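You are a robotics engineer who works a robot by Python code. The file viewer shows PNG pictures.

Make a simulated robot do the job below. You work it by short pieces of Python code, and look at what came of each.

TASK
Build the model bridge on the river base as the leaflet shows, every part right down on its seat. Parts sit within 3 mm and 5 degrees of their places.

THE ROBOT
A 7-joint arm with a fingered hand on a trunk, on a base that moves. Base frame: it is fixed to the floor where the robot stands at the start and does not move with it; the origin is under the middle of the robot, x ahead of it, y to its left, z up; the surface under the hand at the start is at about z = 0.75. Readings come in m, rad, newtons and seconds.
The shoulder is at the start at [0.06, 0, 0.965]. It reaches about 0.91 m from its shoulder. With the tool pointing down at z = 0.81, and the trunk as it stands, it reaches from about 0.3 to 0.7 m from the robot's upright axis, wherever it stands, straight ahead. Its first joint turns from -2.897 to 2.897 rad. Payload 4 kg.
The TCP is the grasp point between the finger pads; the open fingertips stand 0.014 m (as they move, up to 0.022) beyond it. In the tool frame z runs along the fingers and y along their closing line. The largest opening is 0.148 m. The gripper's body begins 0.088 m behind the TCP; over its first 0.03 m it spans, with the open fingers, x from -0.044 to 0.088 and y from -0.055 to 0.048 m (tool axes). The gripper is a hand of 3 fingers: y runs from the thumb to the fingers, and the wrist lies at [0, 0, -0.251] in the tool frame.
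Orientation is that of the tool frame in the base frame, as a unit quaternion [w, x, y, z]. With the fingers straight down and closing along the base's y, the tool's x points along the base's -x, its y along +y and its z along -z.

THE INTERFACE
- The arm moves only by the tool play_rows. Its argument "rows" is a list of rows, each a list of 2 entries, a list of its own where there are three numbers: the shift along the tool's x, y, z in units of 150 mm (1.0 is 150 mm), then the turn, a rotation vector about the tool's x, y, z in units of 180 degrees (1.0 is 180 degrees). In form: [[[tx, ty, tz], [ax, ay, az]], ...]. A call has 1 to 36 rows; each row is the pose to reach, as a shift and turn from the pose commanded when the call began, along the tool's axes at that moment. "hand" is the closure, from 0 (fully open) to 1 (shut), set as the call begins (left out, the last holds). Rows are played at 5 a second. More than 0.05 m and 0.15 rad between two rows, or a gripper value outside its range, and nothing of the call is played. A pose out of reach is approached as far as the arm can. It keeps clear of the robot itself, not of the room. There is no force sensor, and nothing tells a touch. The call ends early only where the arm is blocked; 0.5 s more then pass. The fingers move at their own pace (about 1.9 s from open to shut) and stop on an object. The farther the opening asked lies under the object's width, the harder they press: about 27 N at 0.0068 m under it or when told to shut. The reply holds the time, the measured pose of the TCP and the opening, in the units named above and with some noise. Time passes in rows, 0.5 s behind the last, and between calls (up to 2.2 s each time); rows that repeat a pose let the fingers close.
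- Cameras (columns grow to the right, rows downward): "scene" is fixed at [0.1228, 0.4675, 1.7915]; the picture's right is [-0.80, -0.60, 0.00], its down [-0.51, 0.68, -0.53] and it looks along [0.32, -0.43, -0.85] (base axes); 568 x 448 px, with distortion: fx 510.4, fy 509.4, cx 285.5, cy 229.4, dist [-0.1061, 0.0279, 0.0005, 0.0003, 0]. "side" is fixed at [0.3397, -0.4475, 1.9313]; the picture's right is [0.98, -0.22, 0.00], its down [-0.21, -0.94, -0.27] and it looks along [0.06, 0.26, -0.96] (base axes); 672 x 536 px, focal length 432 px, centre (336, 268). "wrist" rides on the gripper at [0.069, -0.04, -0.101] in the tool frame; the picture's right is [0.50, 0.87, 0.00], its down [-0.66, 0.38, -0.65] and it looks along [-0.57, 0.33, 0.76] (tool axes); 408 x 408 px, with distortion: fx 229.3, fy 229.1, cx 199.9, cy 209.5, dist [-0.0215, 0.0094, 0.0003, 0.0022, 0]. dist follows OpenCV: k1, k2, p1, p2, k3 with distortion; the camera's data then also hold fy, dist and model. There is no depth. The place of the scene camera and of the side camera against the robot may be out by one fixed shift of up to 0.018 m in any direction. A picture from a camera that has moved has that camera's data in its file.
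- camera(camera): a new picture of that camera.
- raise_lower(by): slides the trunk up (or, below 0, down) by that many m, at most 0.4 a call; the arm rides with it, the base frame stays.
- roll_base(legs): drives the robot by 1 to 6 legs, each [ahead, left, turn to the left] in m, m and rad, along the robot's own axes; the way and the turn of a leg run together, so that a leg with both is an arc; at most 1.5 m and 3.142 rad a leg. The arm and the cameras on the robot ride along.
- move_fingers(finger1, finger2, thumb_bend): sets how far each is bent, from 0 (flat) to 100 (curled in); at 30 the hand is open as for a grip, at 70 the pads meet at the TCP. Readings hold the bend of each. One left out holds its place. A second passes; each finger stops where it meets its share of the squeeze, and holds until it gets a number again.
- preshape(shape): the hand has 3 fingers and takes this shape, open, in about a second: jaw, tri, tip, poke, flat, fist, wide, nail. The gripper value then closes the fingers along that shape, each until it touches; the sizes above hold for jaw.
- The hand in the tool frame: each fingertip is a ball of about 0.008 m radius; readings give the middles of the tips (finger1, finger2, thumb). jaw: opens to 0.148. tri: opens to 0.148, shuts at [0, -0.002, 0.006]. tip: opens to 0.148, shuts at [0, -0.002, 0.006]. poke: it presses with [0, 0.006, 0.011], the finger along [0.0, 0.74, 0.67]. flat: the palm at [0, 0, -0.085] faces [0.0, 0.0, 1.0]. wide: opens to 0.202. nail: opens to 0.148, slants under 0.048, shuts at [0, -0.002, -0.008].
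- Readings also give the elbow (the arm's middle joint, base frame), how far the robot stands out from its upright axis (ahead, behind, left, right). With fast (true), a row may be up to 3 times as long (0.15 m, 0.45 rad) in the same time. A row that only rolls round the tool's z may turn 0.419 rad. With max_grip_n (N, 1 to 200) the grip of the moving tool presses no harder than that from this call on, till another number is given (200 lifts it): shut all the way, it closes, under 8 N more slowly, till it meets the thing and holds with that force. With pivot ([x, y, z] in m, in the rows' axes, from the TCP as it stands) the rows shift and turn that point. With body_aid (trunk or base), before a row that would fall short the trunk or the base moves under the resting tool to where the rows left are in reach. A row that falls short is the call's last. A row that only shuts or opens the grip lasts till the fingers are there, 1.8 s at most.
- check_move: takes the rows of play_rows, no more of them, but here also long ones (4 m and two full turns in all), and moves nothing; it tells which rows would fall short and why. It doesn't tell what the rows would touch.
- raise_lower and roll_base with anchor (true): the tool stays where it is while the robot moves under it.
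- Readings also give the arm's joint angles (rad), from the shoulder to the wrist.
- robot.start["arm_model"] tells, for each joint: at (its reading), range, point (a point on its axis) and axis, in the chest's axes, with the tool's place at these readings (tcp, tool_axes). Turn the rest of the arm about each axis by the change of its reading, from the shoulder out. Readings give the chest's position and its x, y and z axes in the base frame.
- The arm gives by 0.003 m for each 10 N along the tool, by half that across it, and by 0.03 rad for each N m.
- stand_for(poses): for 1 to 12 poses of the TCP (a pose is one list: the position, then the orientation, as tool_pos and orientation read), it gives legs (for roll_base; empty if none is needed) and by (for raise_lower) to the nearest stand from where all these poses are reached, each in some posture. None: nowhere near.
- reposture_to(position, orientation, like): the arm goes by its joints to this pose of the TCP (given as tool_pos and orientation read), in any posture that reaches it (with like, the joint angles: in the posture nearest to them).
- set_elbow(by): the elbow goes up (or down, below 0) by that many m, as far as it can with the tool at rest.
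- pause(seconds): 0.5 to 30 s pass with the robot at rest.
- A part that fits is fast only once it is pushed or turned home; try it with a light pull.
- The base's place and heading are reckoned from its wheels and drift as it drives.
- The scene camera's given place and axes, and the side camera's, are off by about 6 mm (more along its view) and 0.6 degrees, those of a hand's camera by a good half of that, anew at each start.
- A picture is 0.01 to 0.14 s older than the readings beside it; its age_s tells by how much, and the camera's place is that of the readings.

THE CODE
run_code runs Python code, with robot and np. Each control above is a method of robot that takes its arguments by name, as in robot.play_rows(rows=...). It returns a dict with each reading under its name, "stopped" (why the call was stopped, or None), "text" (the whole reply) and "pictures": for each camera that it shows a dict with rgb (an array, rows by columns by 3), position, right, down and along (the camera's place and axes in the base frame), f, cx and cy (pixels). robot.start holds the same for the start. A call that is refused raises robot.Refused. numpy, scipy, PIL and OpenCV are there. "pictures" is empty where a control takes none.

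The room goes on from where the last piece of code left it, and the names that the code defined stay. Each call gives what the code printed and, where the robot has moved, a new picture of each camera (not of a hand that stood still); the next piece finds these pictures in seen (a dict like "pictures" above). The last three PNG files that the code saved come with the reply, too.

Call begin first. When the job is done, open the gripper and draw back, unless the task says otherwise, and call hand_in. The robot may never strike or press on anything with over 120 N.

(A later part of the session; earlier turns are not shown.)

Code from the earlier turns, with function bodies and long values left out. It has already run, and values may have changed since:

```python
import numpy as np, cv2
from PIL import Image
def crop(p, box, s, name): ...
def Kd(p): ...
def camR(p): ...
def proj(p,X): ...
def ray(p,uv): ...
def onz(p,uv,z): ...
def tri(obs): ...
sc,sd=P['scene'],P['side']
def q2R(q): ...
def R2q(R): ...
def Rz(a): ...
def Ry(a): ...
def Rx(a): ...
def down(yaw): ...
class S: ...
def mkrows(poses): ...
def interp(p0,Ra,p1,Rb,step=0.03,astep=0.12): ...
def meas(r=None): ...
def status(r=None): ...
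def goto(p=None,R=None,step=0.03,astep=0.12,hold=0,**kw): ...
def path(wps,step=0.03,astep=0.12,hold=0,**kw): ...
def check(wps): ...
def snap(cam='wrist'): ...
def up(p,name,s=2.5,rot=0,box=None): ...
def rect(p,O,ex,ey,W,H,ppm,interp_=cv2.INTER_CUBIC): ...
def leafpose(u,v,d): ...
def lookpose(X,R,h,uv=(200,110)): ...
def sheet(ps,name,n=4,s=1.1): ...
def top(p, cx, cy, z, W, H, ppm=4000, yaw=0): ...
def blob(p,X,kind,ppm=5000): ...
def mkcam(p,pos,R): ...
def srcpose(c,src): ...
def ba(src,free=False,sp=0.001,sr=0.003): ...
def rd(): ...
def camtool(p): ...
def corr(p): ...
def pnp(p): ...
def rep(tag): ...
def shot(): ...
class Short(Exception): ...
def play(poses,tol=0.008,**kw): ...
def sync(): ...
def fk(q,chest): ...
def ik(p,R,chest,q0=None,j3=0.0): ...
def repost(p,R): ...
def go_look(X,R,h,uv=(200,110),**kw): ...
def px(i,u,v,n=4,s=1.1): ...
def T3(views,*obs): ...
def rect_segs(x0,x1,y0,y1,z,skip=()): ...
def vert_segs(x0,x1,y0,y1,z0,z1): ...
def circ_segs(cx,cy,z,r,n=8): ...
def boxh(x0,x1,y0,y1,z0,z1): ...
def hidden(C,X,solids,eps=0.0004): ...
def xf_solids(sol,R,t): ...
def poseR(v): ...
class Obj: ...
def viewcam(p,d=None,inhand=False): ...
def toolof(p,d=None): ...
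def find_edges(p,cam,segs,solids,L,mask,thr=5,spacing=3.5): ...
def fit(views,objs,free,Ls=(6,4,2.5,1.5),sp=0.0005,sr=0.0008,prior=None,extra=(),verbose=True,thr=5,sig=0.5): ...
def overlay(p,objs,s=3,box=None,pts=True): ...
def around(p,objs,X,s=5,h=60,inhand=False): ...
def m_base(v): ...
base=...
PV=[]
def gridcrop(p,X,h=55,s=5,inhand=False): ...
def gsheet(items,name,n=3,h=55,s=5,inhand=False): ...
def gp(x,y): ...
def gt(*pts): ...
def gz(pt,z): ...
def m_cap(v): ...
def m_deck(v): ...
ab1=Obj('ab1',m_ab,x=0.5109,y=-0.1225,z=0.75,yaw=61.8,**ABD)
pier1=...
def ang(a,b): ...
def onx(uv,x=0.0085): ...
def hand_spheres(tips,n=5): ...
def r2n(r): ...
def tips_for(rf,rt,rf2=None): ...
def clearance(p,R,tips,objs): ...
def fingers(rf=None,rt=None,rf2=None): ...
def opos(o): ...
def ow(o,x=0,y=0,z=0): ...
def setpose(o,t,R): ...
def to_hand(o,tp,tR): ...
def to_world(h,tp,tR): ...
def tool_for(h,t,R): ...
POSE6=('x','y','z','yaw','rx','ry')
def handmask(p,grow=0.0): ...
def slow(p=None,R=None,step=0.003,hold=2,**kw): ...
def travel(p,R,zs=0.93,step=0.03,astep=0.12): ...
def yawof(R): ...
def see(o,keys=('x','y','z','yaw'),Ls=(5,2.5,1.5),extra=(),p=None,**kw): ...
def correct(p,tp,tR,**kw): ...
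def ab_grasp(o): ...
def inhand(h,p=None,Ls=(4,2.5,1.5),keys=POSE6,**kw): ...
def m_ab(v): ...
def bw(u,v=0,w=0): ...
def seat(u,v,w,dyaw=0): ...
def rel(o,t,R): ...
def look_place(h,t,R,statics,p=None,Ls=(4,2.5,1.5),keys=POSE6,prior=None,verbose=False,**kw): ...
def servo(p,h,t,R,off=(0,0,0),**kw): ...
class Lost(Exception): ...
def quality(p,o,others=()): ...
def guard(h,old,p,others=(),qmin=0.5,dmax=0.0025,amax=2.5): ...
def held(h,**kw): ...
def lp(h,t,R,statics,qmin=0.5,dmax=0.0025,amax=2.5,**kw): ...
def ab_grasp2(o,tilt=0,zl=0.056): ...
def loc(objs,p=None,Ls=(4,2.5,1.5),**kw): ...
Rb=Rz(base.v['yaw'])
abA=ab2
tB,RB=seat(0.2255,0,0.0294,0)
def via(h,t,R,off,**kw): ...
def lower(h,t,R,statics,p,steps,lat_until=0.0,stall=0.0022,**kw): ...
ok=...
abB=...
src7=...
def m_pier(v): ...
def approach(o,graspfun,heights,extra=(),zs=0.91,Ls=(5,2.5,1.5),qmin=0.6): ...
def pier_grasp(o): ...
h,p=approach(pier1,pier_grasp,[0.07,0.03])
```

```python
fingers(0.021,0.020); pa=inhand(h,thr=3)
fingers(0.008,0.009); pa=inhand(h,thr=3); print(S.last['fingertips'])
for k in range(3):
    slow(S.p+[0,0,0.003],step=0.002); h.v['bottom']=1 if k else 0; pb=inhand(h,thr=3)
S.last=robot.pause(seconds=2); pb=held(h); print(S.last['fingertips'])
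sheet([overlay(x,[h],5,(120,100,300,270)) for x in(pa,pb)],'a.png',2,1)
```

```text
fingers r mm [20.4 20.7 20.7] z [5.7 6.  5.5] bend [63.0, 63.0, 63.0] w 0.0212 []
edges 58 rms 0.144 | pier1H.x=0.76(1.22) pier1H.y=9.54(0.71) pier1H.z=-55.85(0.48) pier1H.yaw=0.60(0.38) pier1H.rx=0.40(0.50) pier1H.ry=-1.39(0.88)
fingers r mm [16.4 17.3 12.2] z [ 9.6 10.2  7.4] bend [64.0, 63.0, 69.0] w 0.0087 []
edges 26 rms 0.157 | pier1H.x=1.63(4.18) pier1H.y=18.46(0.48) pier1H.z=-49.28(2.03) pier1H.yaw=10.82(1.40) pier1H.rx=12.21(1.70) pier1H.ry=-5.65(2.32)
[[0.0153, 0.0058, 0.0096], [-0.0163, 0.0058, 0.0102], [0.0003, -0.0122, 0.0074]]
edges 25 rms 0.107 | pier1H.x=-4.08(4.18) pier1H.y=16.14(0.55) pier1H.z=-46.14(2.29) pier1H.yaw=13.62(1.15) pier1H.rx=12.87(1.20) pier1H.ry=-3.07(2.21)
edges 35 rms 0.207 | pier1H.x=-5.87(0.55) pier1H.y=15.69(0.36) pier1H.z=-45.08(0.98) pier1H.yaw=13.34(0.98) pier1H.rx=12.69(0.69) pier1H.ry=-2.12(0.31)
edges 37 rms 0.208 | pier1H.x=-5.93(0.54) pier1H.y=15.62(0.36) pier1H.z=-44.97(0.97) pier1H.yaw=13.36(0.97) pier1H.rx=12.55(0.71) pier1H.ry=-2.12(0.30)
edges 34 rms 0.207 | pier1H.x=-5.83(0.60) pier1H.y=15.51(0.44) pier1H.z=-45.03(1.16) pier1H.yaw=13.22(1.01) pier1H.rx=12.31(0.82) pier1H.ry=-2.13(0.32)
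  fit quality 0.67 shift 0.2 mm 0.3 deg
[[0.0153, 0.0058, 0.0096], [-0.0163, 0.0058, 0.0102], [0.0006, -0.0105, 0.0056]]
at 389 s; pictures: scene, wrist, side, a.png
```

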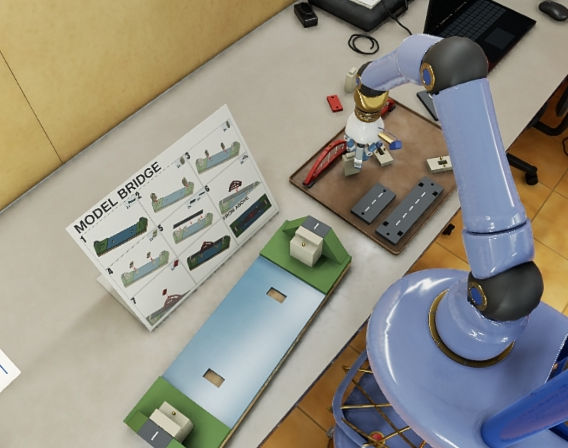

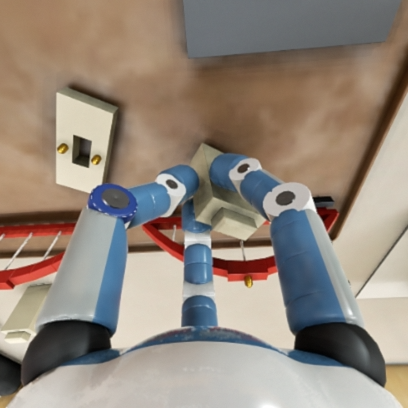

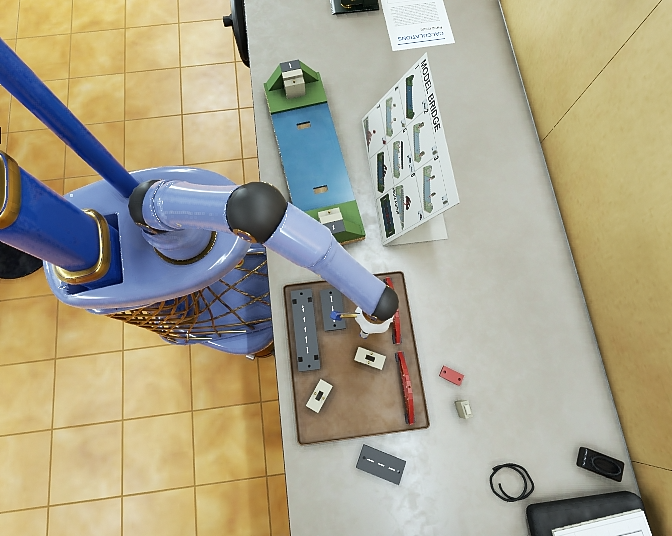

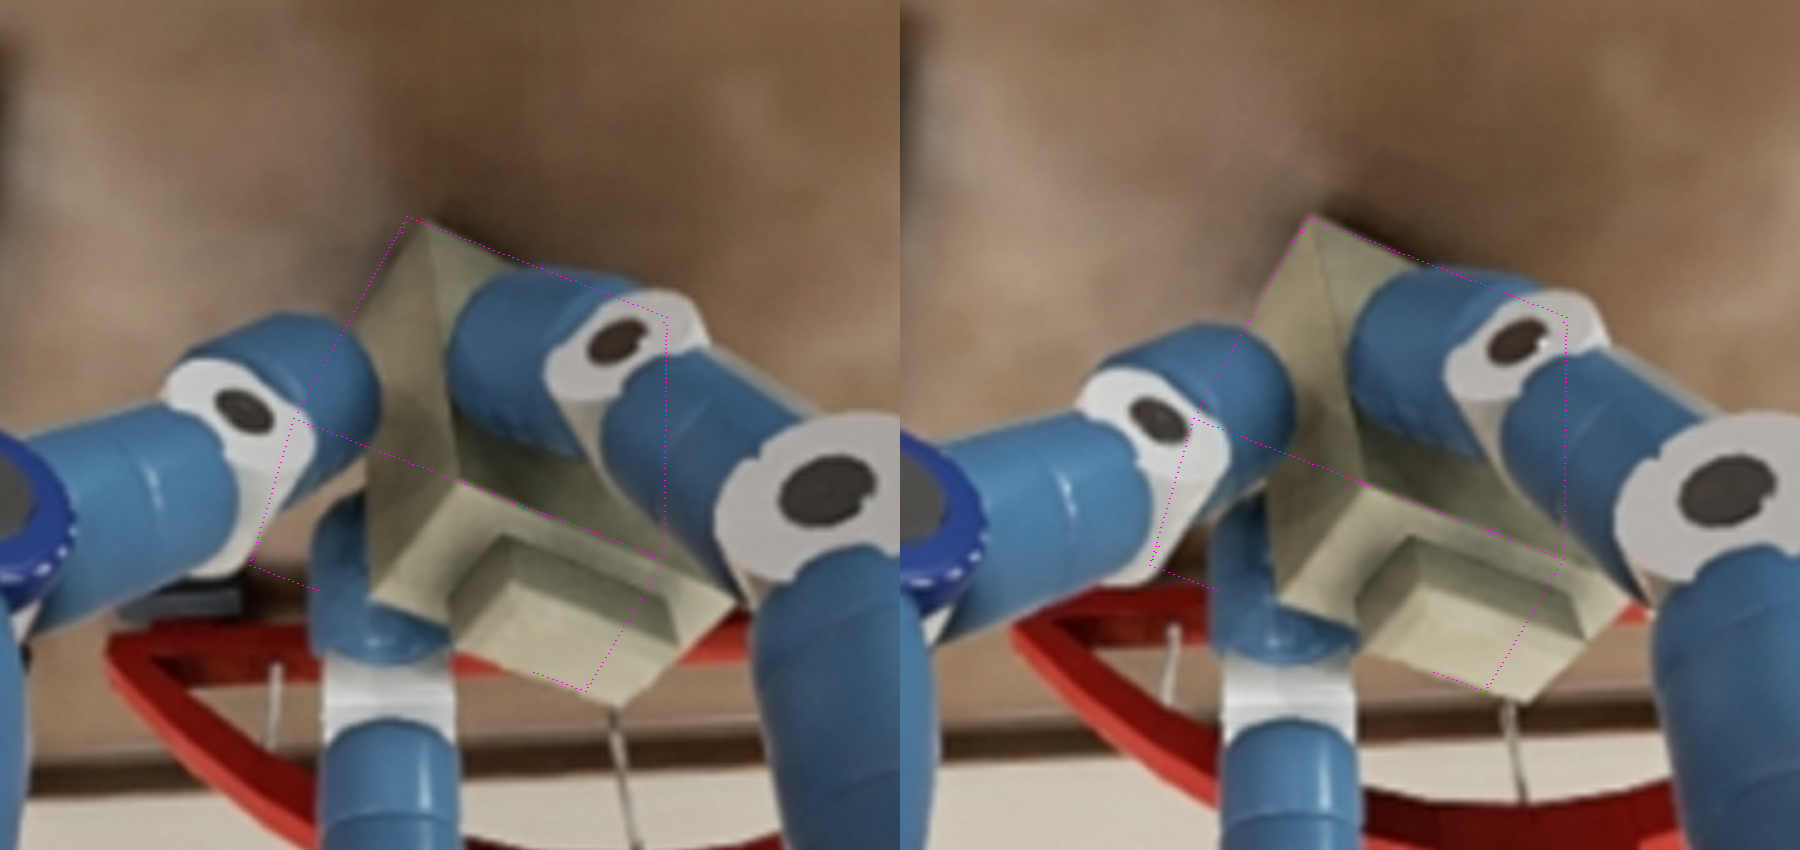

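```python
src8=r'''
def m_pier(v):
    l,w,h,H,tl,tw=v['l']/2,v['w']/2,v['h'],v['H'],v['tl']/2,v['tw']/2
    segs=rect_segs(-l,l,-w,w,h)+vert_segs(-l,l,-w,w,v.get('z0',0.004),h)+rect_segs(-tl,tl,-tw,tw,H)+vert_segs(-tl,tl,-tw,tw,h,H)
    if v.get('bottom',0): segs+=rect_segs(-l,l,-w,w,v['zc'])
    return segs,[boxh(-l,l,-w,w,0,h),boxh(-tl,tl,-tw,tw,0,H),boxh(-tl+0.001,tl-0.001,-tw+0.001,tw-0.001,0,H+0.002)]
def multistart(h,p,keys=POSE6,n=12,sp=0.003,sa=3,others=(),Ls=(6,4,2.5,1.5),seed=0,**kw):
    rs=np.random.RandomState(seed); v0=dict(h.v); best=None
    for i in range(n):
        h.v.update(v0)
        if i:
            for k in keys: h.v[k]+=rs.randn()*(sa if k in('yaw','rx','ry') else sp)
        try: fit([p],[h],[(h,k) for k in keys],Ls=Ls,verbose=False,extra=others,sp=1e-6,sr=1e-6,**kw)
        except Exception as e: continue
        n_=sum(len(e[0]) for _,_,e in fit.E); q=quality(p,h,others); sc_=q*q*n_
        if best is None or sc_>best[0]: best=(sc_,dict(h.v),q)
    h.v.update(best[1]); fit([p],[h],[(h,k) for k in keys],Ls=(2,1.5),extra=others,sp=1e-6,sr=1e-6,**kw); print('quality',round(best[2],2))
'''
open('lib_pier.py','w').write(src8); exec(src8)
pier1.model=m_pier; h.model=m_pier; pier1.v.update(H=0.0702,tl=0.012,tw=0.024,x=0.4785,y=-0.2902,yaw=-38.8)
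fit(PV[6:12],[pier1],[(pier1,k) for k in('x','y','z','yaw','H','tl','tw')],Ls=(2.5,1.5),thr=3)
h.v.update(x=0.0005,y=0.012,z=-0.057,yaw=0,rx=-3,ry=0,H=pier1.v['H'])
multistart(h,pb,thr=3)
Image.fromarray(overlay(pb,[h],6,(120,100,300,270))).save('a.png')
```

```text
edges 474 rms 0.205 | pier1.x=478.50(0.24) pier1.y=-290.19(0.23) pier1.z=753.31(0.33) pier1.yaw=-38.77(0.15) pier1.H=70.02(0.17) pier1.tl=11.88(0.11) pier1.tw=23.82(0.13)
edges 65 rms 0.138 | pier1H.x=-0.83(0.24) pier1H.y=15.01(0.23) pier1H.z=-55.07(0.47) pier1H.yaw=0.58(0.41) pier1H.rx=-5.92(0.21) pier1H.ry=0.09(0.22)
quality 0.97
at 389 s; pictures: a.png
```

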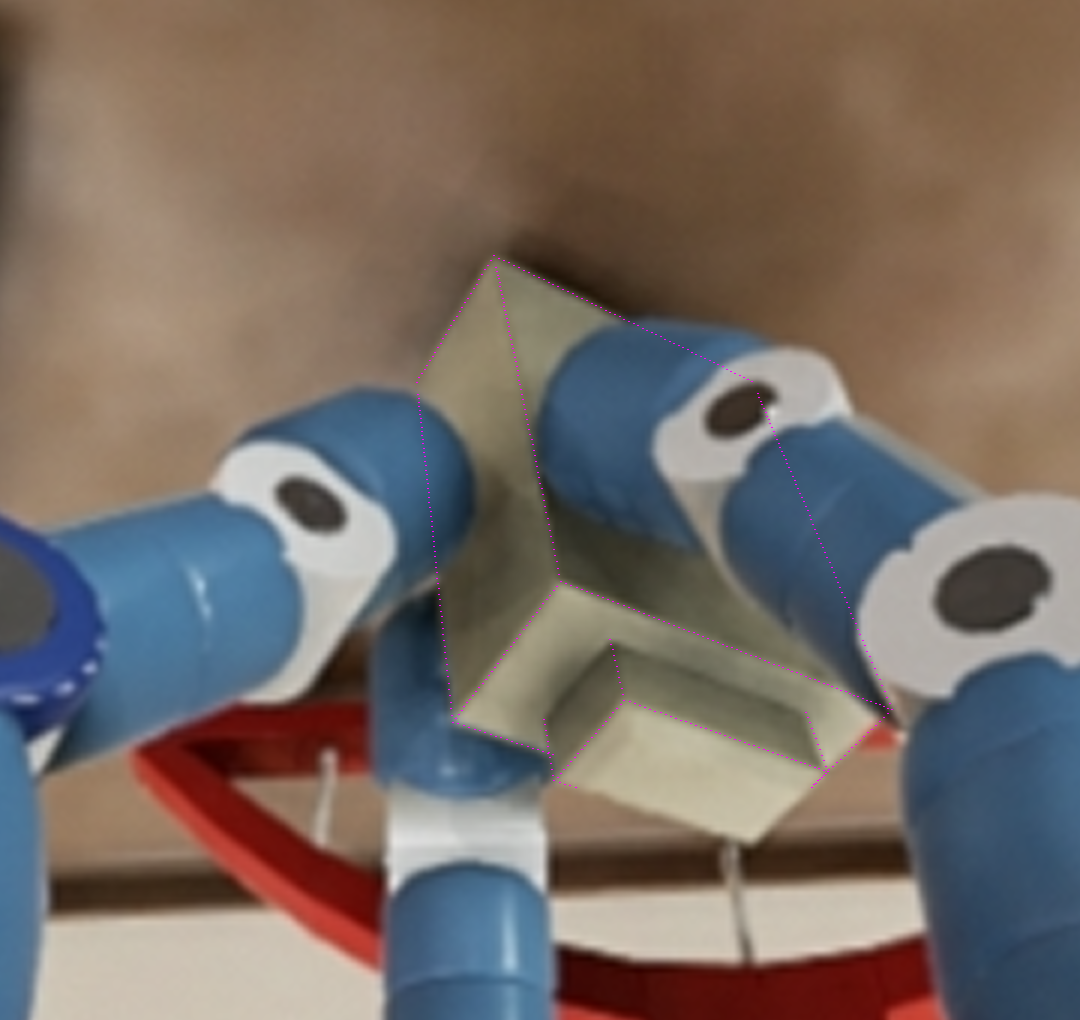

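```python
def held(h,thr=3,**kw):
    old=dict(h.v); p=inhand(h,thr=thr); guard(h,old,p,**kw); return p
fingers(None,0.0065); pb=shot(); multistart(h,pb,thr=3,n=5); print(S.last['fingertips'])
p0=S.p.copy()
path([(p0+[0,0,0.015],None),(p0+[-0.01,0.01,0.015],None),(p0+[0.0,0,0.005],None),(p0+[0,0,0.015],None)],step=0.015,hold=2)
pb=held(h)
Image.fromarray(overlay(pb,[h],6,(120,100,300,270))).save('a.png')
```

```text
fingers r mm [16.4 17.3  7.7] z [ 9.6 10.2  5.5] bend [64.0, 63.0, 70.0] w 0.0059 []
edges 66 rms 0.143 | pier1H.x=-0.84(0.24) pier1H.y=15.03(0.23) pier1H.z=-55.06(0.47) pier1H.yaw=0.61(0.42) pier1H.rx=-5.90(0.21) pier1H.ry=0.10(0.21)
quality 0.94
[[0.0153, 0.0058, 0.0096], [-0.0163, 0.0058, 0.0102], [0.0001, -0.0077, 0.0055]]
edges 65 rms 0.157 | pier1H.x=-0.90(0.25) pier1H.y=14.77(0.25) pier1H.z=-54.95(0.51) pier1H.yaw=0.58(0.45) pier1H.rx=-6.17(0.22) pier1H.ry=0.06(0.23)
  fit quality 0.83 shift 0.3 mm 0.3 deg
at 392 s; pictures: scene, wrist, side, a.png
```

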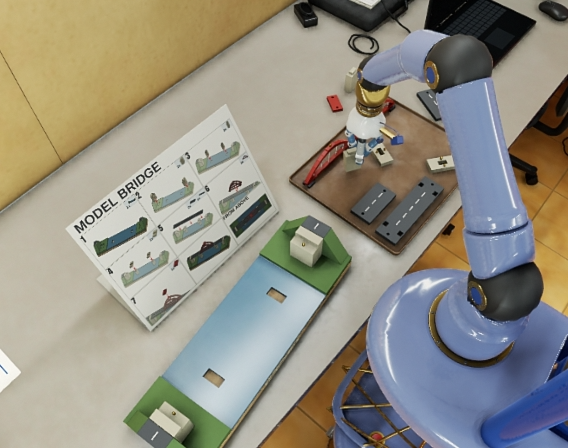

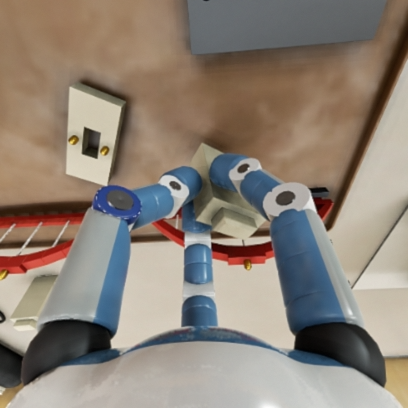

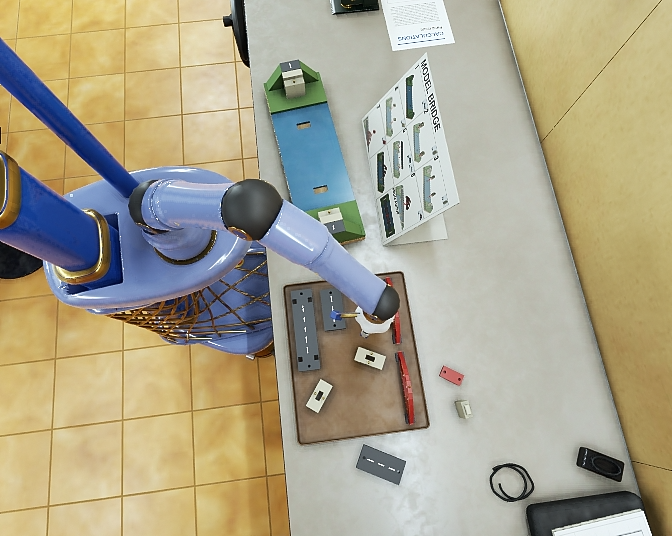

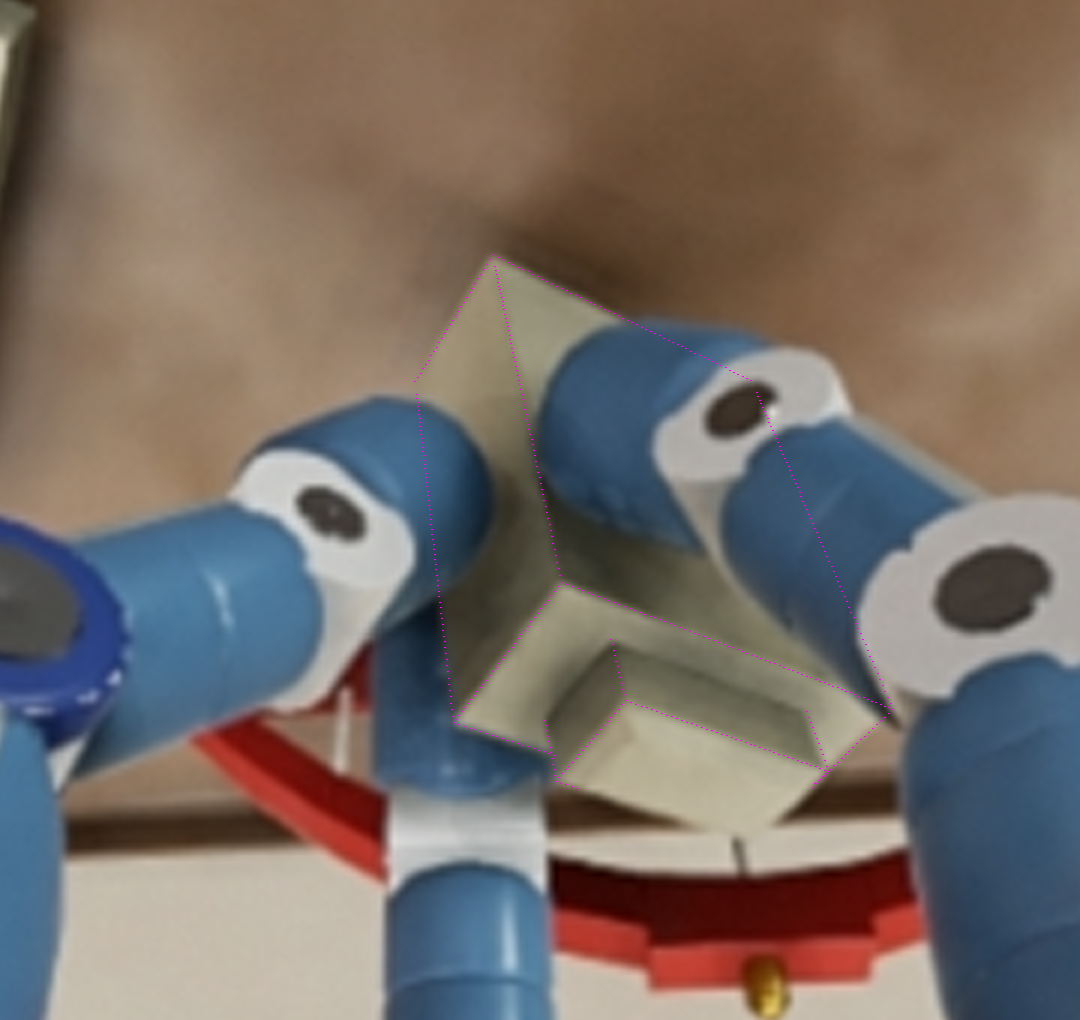

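```python
tPB,RPB=seat(0.1101,0,0.0214,180); tPA,RPA=seat(-0.1101,0,0.0214,180)
print(yawof(tool_for(h,tPB,RPB)[1]))
goto(np.r_[S.p[:2]+[-0.01,0.02],0.94],step=0.012,hold=1); held(h)
via(h,tPB,RPB,(-0.2,0,0.115),step=0.015,astep=0.08); held(h)
via(h,tPB,RPB,(0,0,0.04),step=0.015)
ST=[base,abA,abB]
p=lp(h,tPB,RPB,ST,thr=3)
for off in [(0,0,0.018),(0,0,0.013),(0,0,0.012)]:
    servo(p,h,tPB,RPB,off,step=0.003); p=lp(h,tPB,RPB,ST,thr=3)
Image.fromarray(overlay(p,[h,base],6,(120,100,300,270))).save('a.png')
```

```text
-88.53706109269905
edges 64 rms 0.184 | pier1H.x=-0.44(0.38) pier1H.y=14.64(0.27) pier1H.z=-55.51(0.87) pier1H.yaw=-0.04(0.42) pier1H.rx=-6.58(0.31) pier1H.ry=-0.03(0.30)
  fit quality 0.78 shift 0.7 mm 0.7 deg
edges 69 rms 0.174 | pier1H.x=-1.05(0.26) pier1H.y=11.76(0.33) pier1H.z=-54.88(0.53) pier1H.yaw=0.86(0.50) pier1H.rx=-9.55(0.26) pier1H.ry=-0.04(0.25)
  fit quality 0.88 shift 3.0 mm 3.1 deg
Traceback (most recent call last):
  File "code52", line 5, in <module>
    via(h,tPB,RPB,(-0.2,0,0.115),step=0.015,astep=0.08); held(h)
                                                         ~~~~^^^
  File "code51", line 3, in held
    old=dict(h.v); p=inhand(h,thr=thr); guard(h,old,p,**kw); return p
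                                        ~~~~~^^^^^^^^^^^^^^
Lost
at 400 s; pictures: scene, wrist, side
```

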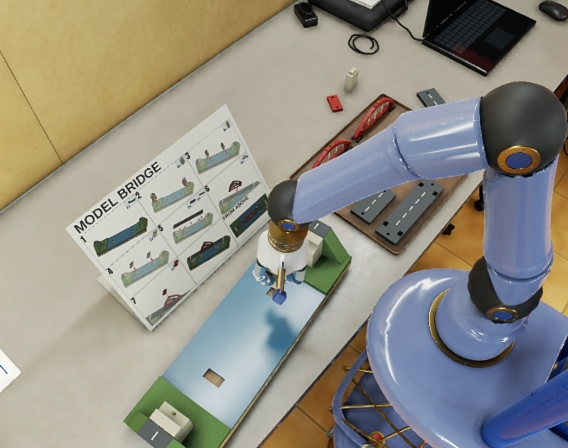

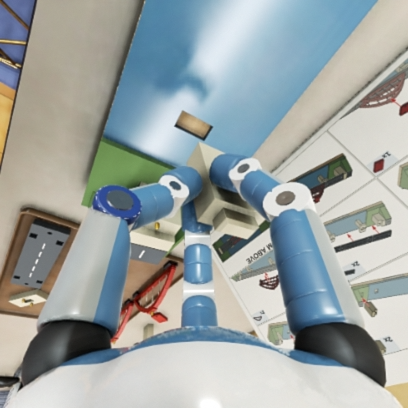

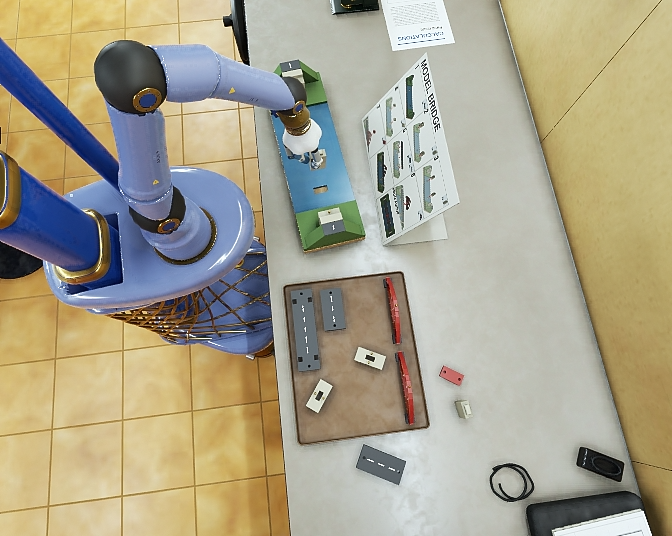

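```python
G=dict(dmax=0.005,amax=5)
via(h,tPB,RPB,(-0.16,0,0.03),step=0.008); held(h,**G)
via(h,tPB,RPB,(0,0,0.025),step=0.008)
ST=[base,abA,abB]
p=lp(h,tPB,RPB,ST,thr=3,**G)
for off in [(0,0,0.016),(0,0,0.0125),(0,0,0.012)]:
    servo(p,h,tPB,RPB,off,step=0.003); p=lp(h,tPB,RPB,ST,thr=3)
Image.fromarray(overlay(p,[h,base],6,(120,100,300,270))).save('a.png')
```

```text
edges 68 rms 0.187 | pier1H.x=-0.97(0.29) pier1H.y=11.83(0.26) pier1H.z=-55.48(0.66) pier1H.yaw=1.26(0.47) pier1H.rx=-9.86(0.27) pier1H.ry=0.24(0.27)
  fit quality 0.86 shift 0.6 mm 0.5 deg
part-seat u,v,w mm [-2.99  0.24 21.33] rot [ 1.64  0.06 -0.68] | inhand [ -0.9  10.3 -55.5] [  0.92 -11.63   0.1 ] | d [ 0.1 -0.  -0.8] cmd-true [-1.2  2.8  3.4]
  fit quality 0.89 shift 1.5 mm 1.8 deg
correct mm [-1.3  2.6 -5.9] deg [ 0.12 -1.63  0.68]
part-seat u,v,w mm [ 0.06 -0.07 15.93] rot [ 0.47  0.33 -0.3 ] | inhand [ -0.8  10.3 -55.6] [  0.69 -11.73   0.06] | d [ 0.9 -1.8 -0.3] cmd-true [-1.7  2.3  3.3]
  fit quality 0.90 shift 0.1 mm 0.2 deg
correct mm [-0.5 -0.5 -3.6] deg [ 0.35 -0.46  0.3 ]
part-seat u,v,w mm [ 0.75 -0.75 12.51] rot [-0.16 -0.27  0.32] | inhand [ -0.9  10.3 -55.8] [  0.8  -11.83   0.19] | d [ 0.8  0.3 -0.2] cmd-true [-2.1  1.8  3.2]
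  fit quality 0.86 shift 0.2 mm 0.2 deg
correct mm [-0.6 -0.4 -0.4] deg [-0.28  0.15 -0.32]
part-seat u,v,w mm [-0.19  0.53 12.  ] rot [ 0.23 -0.01 -0.15] | inhand [ -0.9  10.3 -55.8] [  0.81 -11.8    0.23] | d [ 2.1  0.1 -1.1] cmd-true [-1.8  2.   3.1]
  fit quality 0.86 shift 0.1 mm 0.0 deg
at 411 s; pictures: scene, wrist, side, a.png
```

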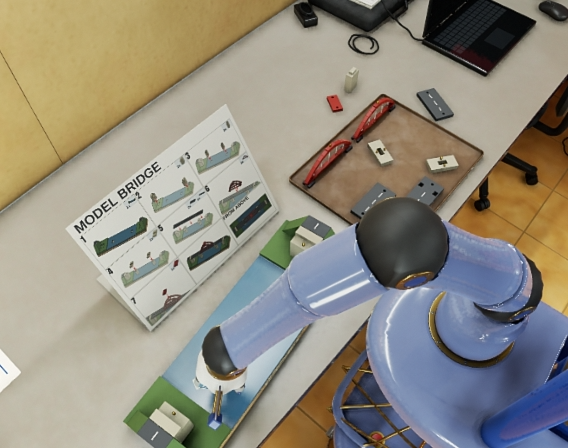

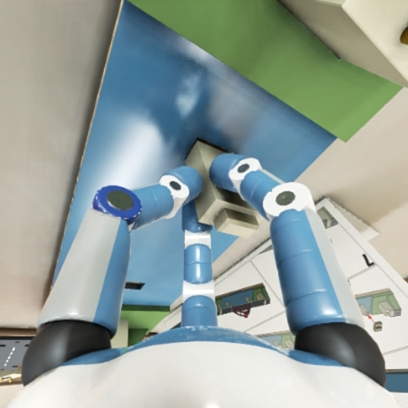

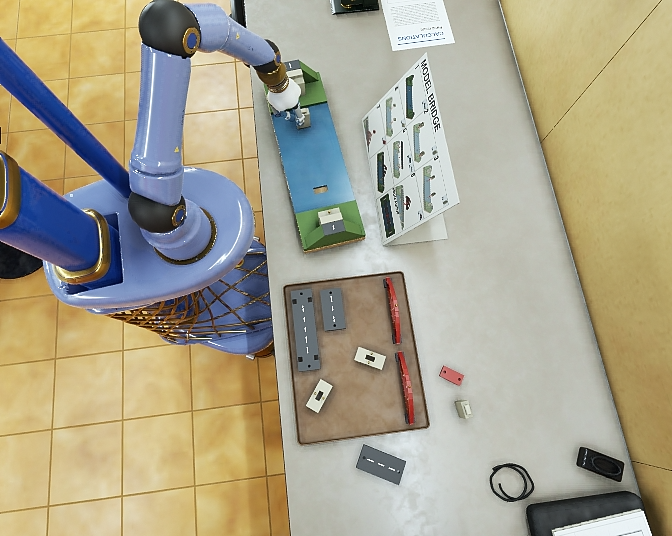

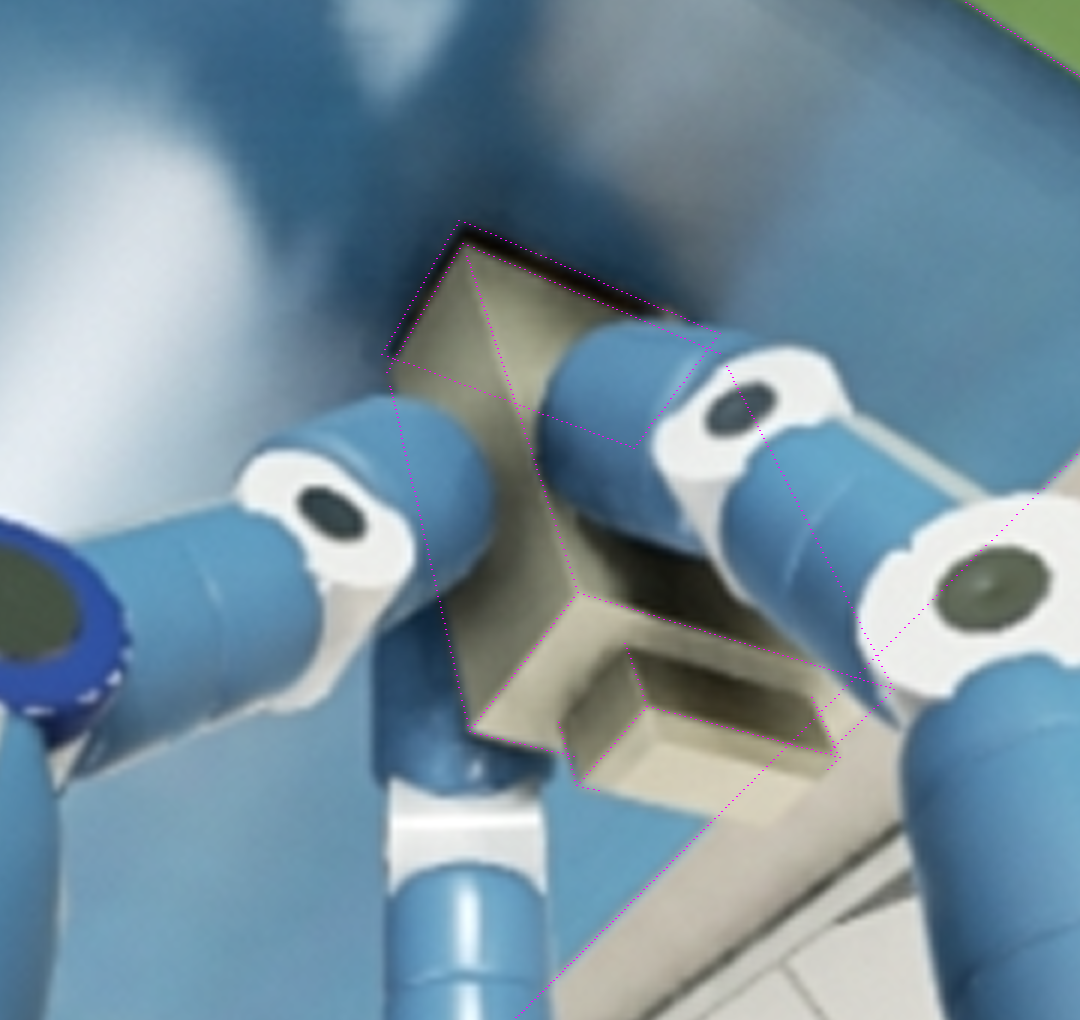

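```python
p,ok=lower(h,tPB,RPB,ST,p,[0.0100,0.008],0.009,thr=3,**G)
h.v['bottom']=0; h.v['z0']=0.011
PR={'rx':1.0,'ry':1.0,'yaw':1.0}
if ok: p,ok=lower(h,tPB,RPB,ST,p,[0.005,0.002,0.0],0.1,thr=3,prior=PR,**G)
Image.fromarray(overlay(p,[h],6,(120,100,300,270))).save('a.png')
```

```text
part-seat u,v,w mm [ 0.06  0.23 10.09] rot [ 0.17  0.05 -0.35] | inhand [ -0.8  10.4 -55.8] [  0.62 -11.73   0.1 ] | d [ 1.3  0.3 -0.7] cmd-true [-1.6  1.7  3. ]
  fit quality 0.81 shift 0.2 mm 0.2 deg
part-seat u,v,w mm [0.17 0.05 8.59] rot [-0.09  0.33 -0.29] | inhand [ -0.6  10.6 -55.6] [  0.67 -11.45  -0.16] | d [ 0.4  0.5 -2.1] cmd-true [-1.5  1.4  2.7]
  fit quality 0.84 shift 0.3 mm 0.4 deg
part-seat u,v,w mm [-0.71 -0.05  4.72] rot [ 0.7   0.76 -0.36] | inhand [ -0.1   9.7 -55.4] [  0.59 -12.26  -0.63] | d [-0.2  0.3 -0.4] cmd-true [-2.5  1.8  3. ]
  fit quality 0.90 shift 1.0 mm 0.9 deg
part-seat u,v,w mm [-0.44  0.26  1.94] rot [ 1.23  0.86 -0.67] | inhand [  0.    9.3 -55.5] [  0.27 -12.77  -0.78] | d [ 1.4 -0.2 -0.3] cmd-true [-2.6  1.4  2.7]
  fit quality 0.92 shift 0.5 mm 0.6 deg
part-seat u,v,w mm [-0.07  0.78  0.78] rot [ 0.48  0.82 -0.77] | inhand [ -0.4   9.5 -54.6] [  0.16 -12.05  -0.76] | d [ 2.  -0.3 -0.4] cmd-true [-2.   1.5  2.7]
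  fit quality 0.89 shift 1.0 mm 0.7 deg
at 417 s; pictures: scene, wrist, side, a.png
```

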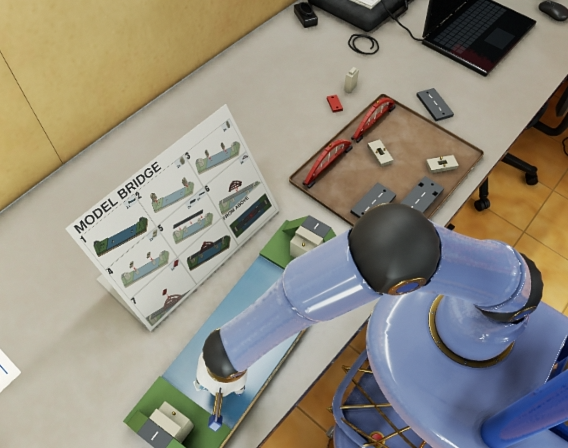

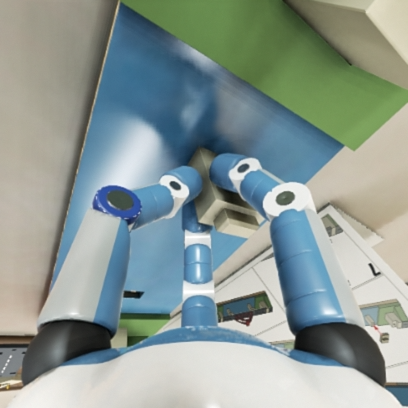

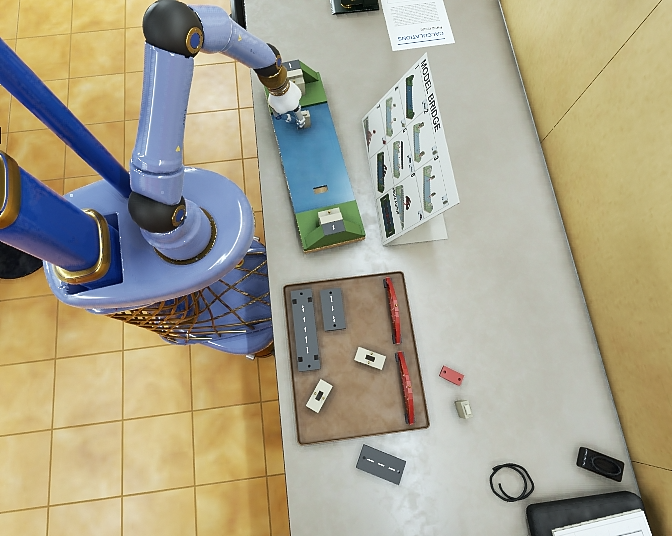

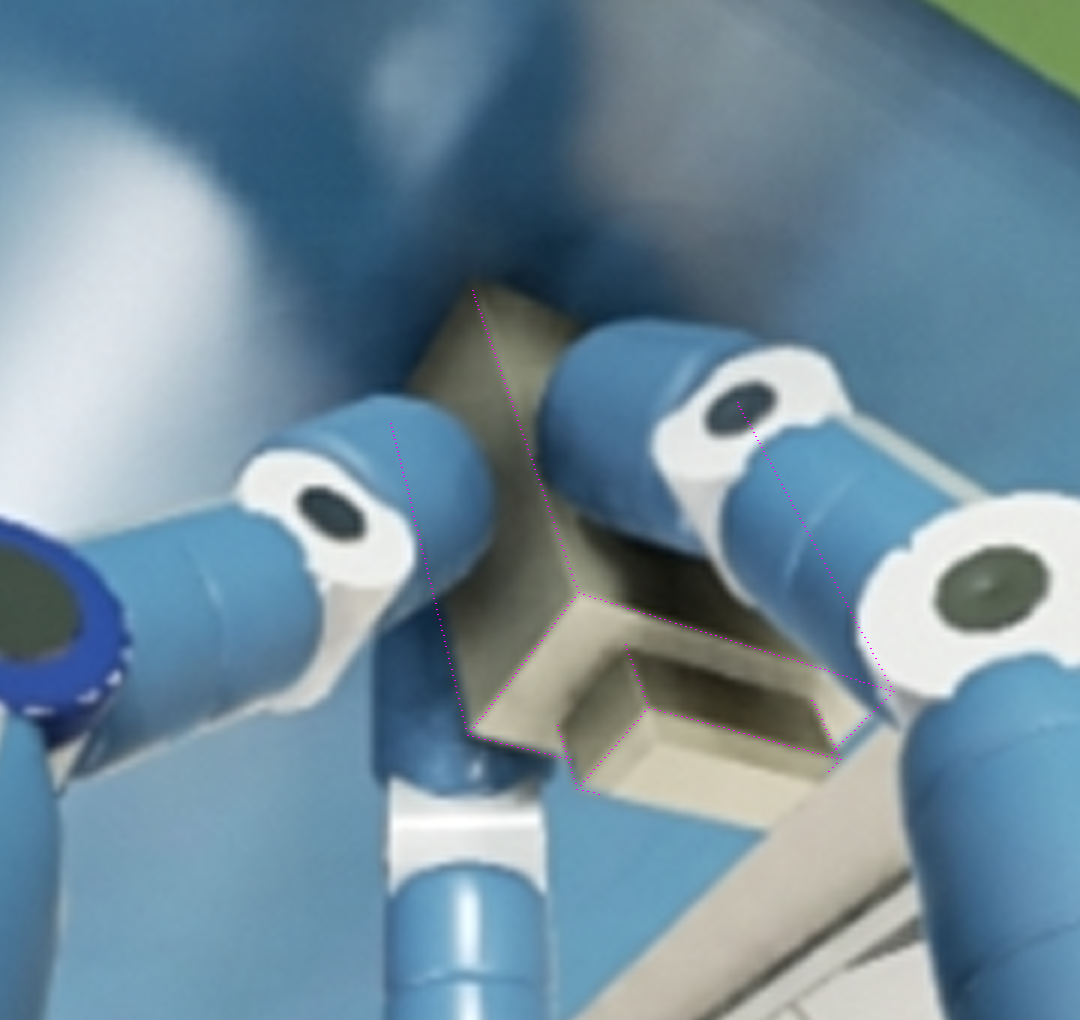

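```python
slow(S.p+[0,0,-0.0015],step=0.001); p=lp(h,tPB,RPB,ST,thr=3,prior=PR,**G)
slow(S.p+[0,0,0.001],step=0.001)
fingers(0.030,0.026)
pierB=pier1; pierB.name='pierB'; setpose(pierB,tPB,RPB); pierB.v.update(bottom=0,z0=0.011)
slow(S.p+[0,0,0.045],step=0.005); fingers(0.075,0.075)
V1=[go_look(bw(0.11,0,0.08),down(yaw),0.885,uv=(200,150)) for yaw in(-100,-30,30)]
fit(V1,[pierB,base,abB],[(pierB,k) for k in POSE6],Ls=(3,1.5),sp=0.001,thr=3,prior={'rx':1,'ry':1}); print(rel(pierB,tPB,RPB),[quality(v,pierB,[base]) for v in V1])
sheet([around(v,[pierB],bw(0.11,0,0.06),5,55) for v in V1],'a.png',3,1)
```

```text
part-seat u,v,w mm [-0.41  0.44  0.57] rot [ 0.38  0.37 -0.55] | inhand [ -0.7  10.1 -53.9] [  0.38 -11.96  -0.29] | d [ 1.5 -0.9 -2.1] cmd-true [-1.9  2.1  2.2]
  fit quality 0.92 shift 0.9 mm 0.5 deg
fingers r mm [30.1 30.3 25.7] z [6.4 6.5 6. ] bend [58.0, 58.0, 60.0] w 0.0336 []
fingers r mm [76.  75.8 75.1] z [5.4 6.1 6.5] bend [33.0, 33.0, 33.0] w 0.1168 []
edges 1192 rms 0.176 | pierB.x=417.57(0.17) pierB.y=332.43(0.25) pierB.z=772.04(0.15) pierB.yaw=-87.85(0.21) pierB.rx=0.12(0.17) pierB.ry=-0.06(0.23)
(array([-0.2223,  0.0228,  0.6397]), array([-0.1249,  0.0565,  0.1146])) [0.8804347826086957, 0.872093023255814, 0.9230769230769231]
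at 431 s; pictures: scene, wrist, side, a.png
```

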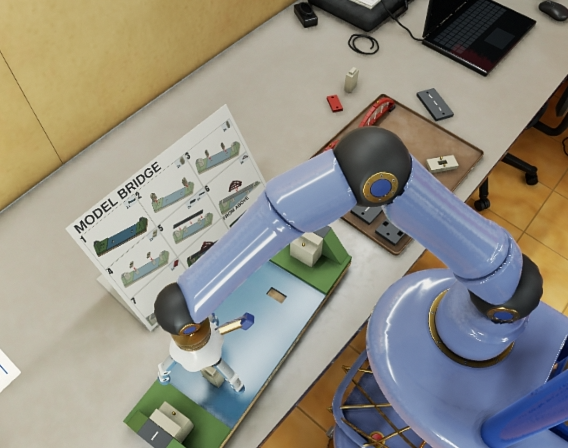

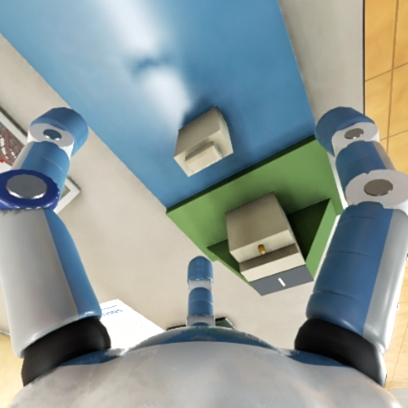

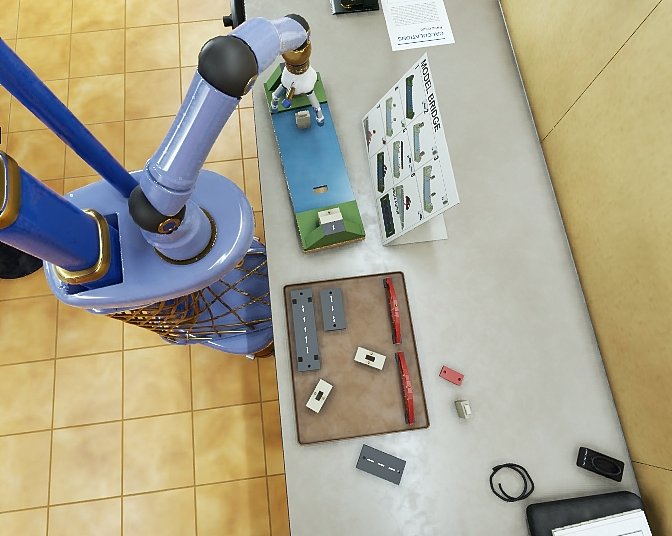

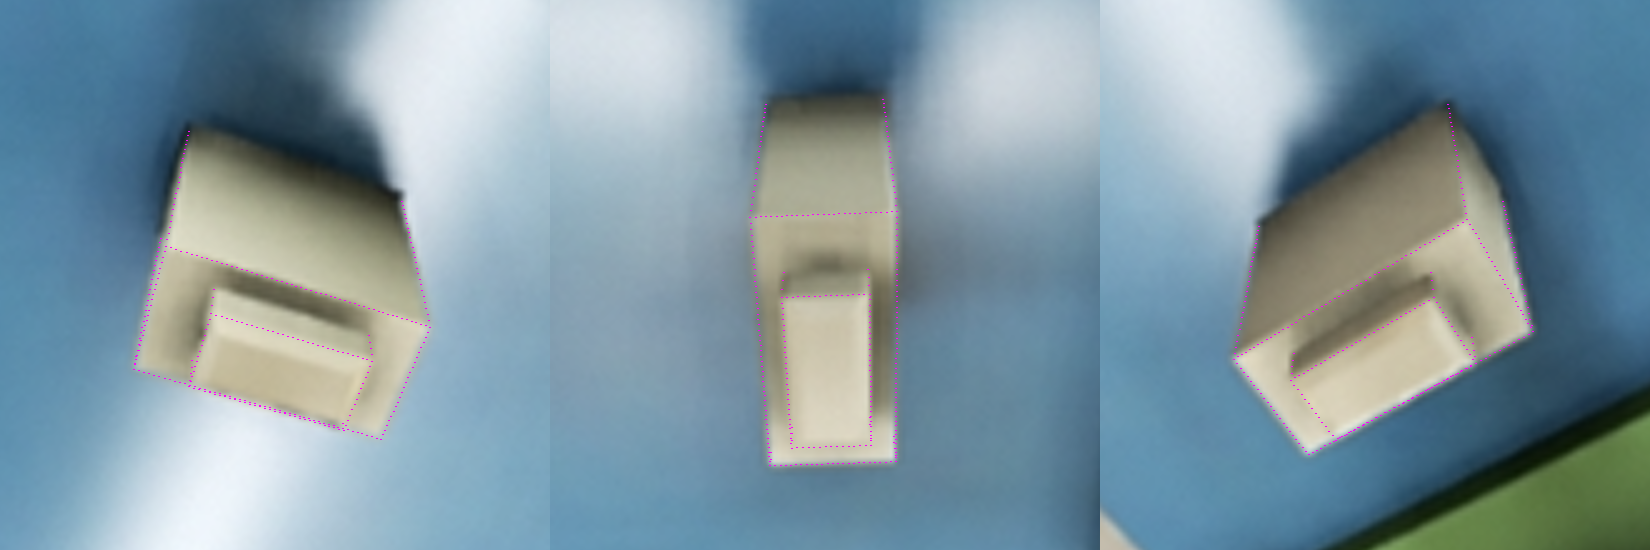

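```python
travel((0.40,-0.2,0.96),down(-30),zs=0.96)
goto((0.12,-0.48,0.96),down(-30),hold=2); a=shot()
goto((0.12,-0.48,0.96),down(10),hold=2); b=shot()
goto((0.12,-0.48,0.96),down(-80),hold=2); c=shot()
sheet([a,b,c],'a.png',3,1.5); print(S.last['text'])
```

```text
clock: 443.6
tool_pos: [0.1174, -0.4797, 0.962]
orientation: [0.002, 0.645, 0.764, 0.0]
width: 0.1169
shape: fingers
bend: [33.0, 33.0, 33.0]
fingertips: [[0.066, 0.0377, 0.0054], [-0.0657, 0.0379, 0.0061], [0.0003, -0.0751, 0.0065]]
joint angles: [1.466, 0.501, 0.017, 1.662, -0.009, 0.976, -1.614]
elbow: [0.0804, -0.1933, 1.3616]
joints allow a turn about the tool's z of: [5.411, -2.094]
trunk travel left (down, up): [-0.52, 0.07]
robot x, y, heading: [0.0029, 0.0005, -0.002]
stands out: [0.261, 0.285, 0.321, 0.553]
chest position: [0.0006, -0.0003, 1.0847]
chest axes: [[1.0, 0.0, 0.0001], [0.0, 1.0, 0.0001], [-0.0001, -0.0001, 1.0]]
at 444 s; pictures: scene, wrist, side, a.png
```

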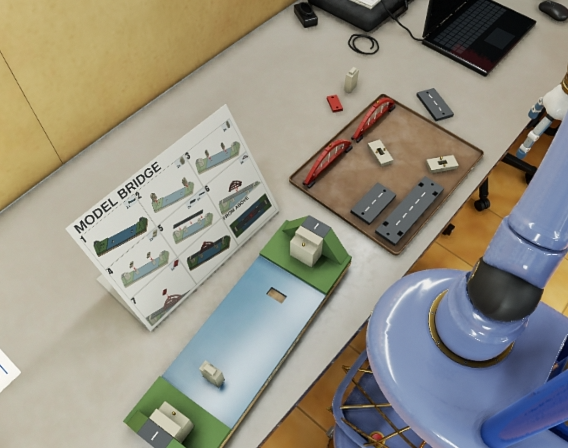

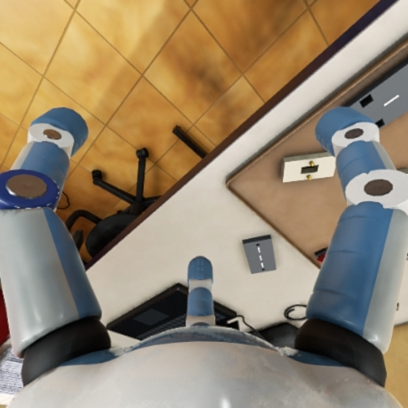

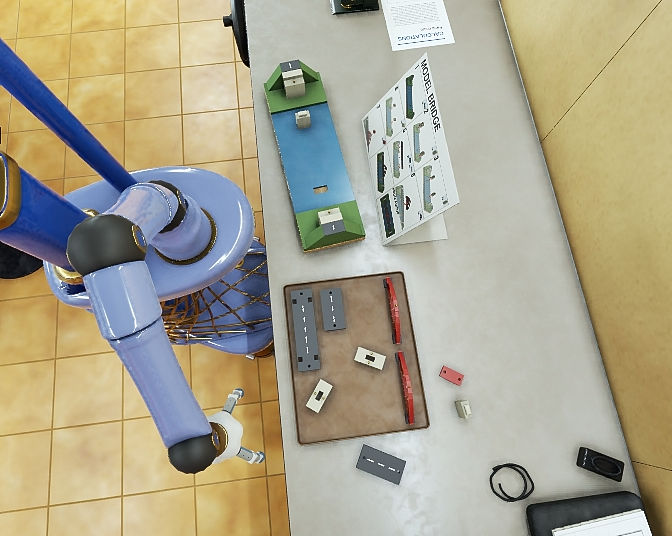

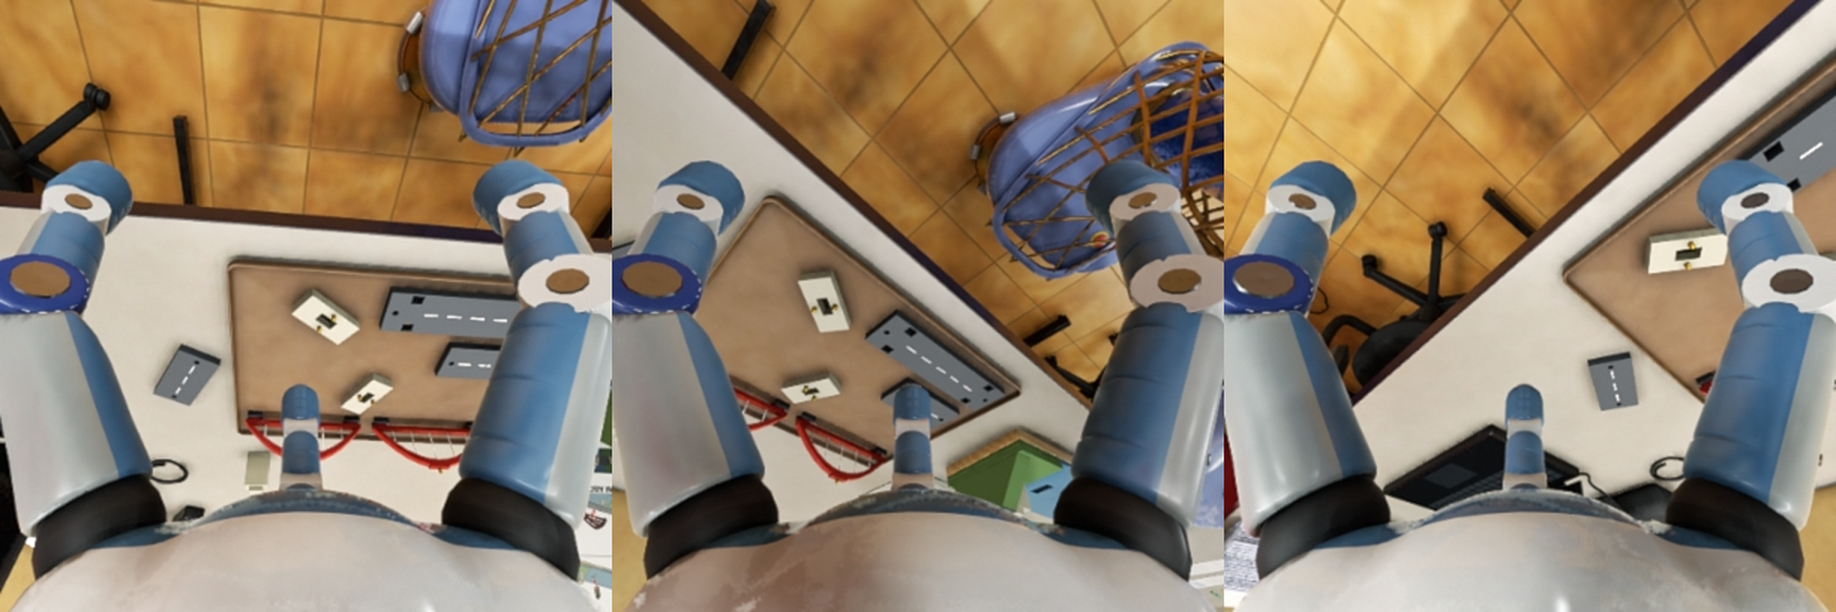

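```python
travel((0.40,-0.02,0.98),down(-60),zs=0.96)
def drive(dx,dy):
    x,y,th=S.last['robot x, y, heading']
    c_,s_=np.cos(th),np.sin(th)
    r=robot.roll_base(legs=[[float(c_*dx+s_*dy),float(-s_*dx+c_*dy),float(-th)]]); S.last=r
    print(r['stopped'],[l for l in r['text'].split('\n') if l.split(':')[0] not in r]); sync(); print(S.last['robot x, y, heading'],S.last['chest position'],S.p)
drive(0,-0.375)
```

```text
None []
[0.0001, -0.3847, -0.007] [-0.0019, -0.3832, 1.085] [ 0.3985 -0.4053  0.9791]
at 451 s; pictures: scene, wrist, side
```

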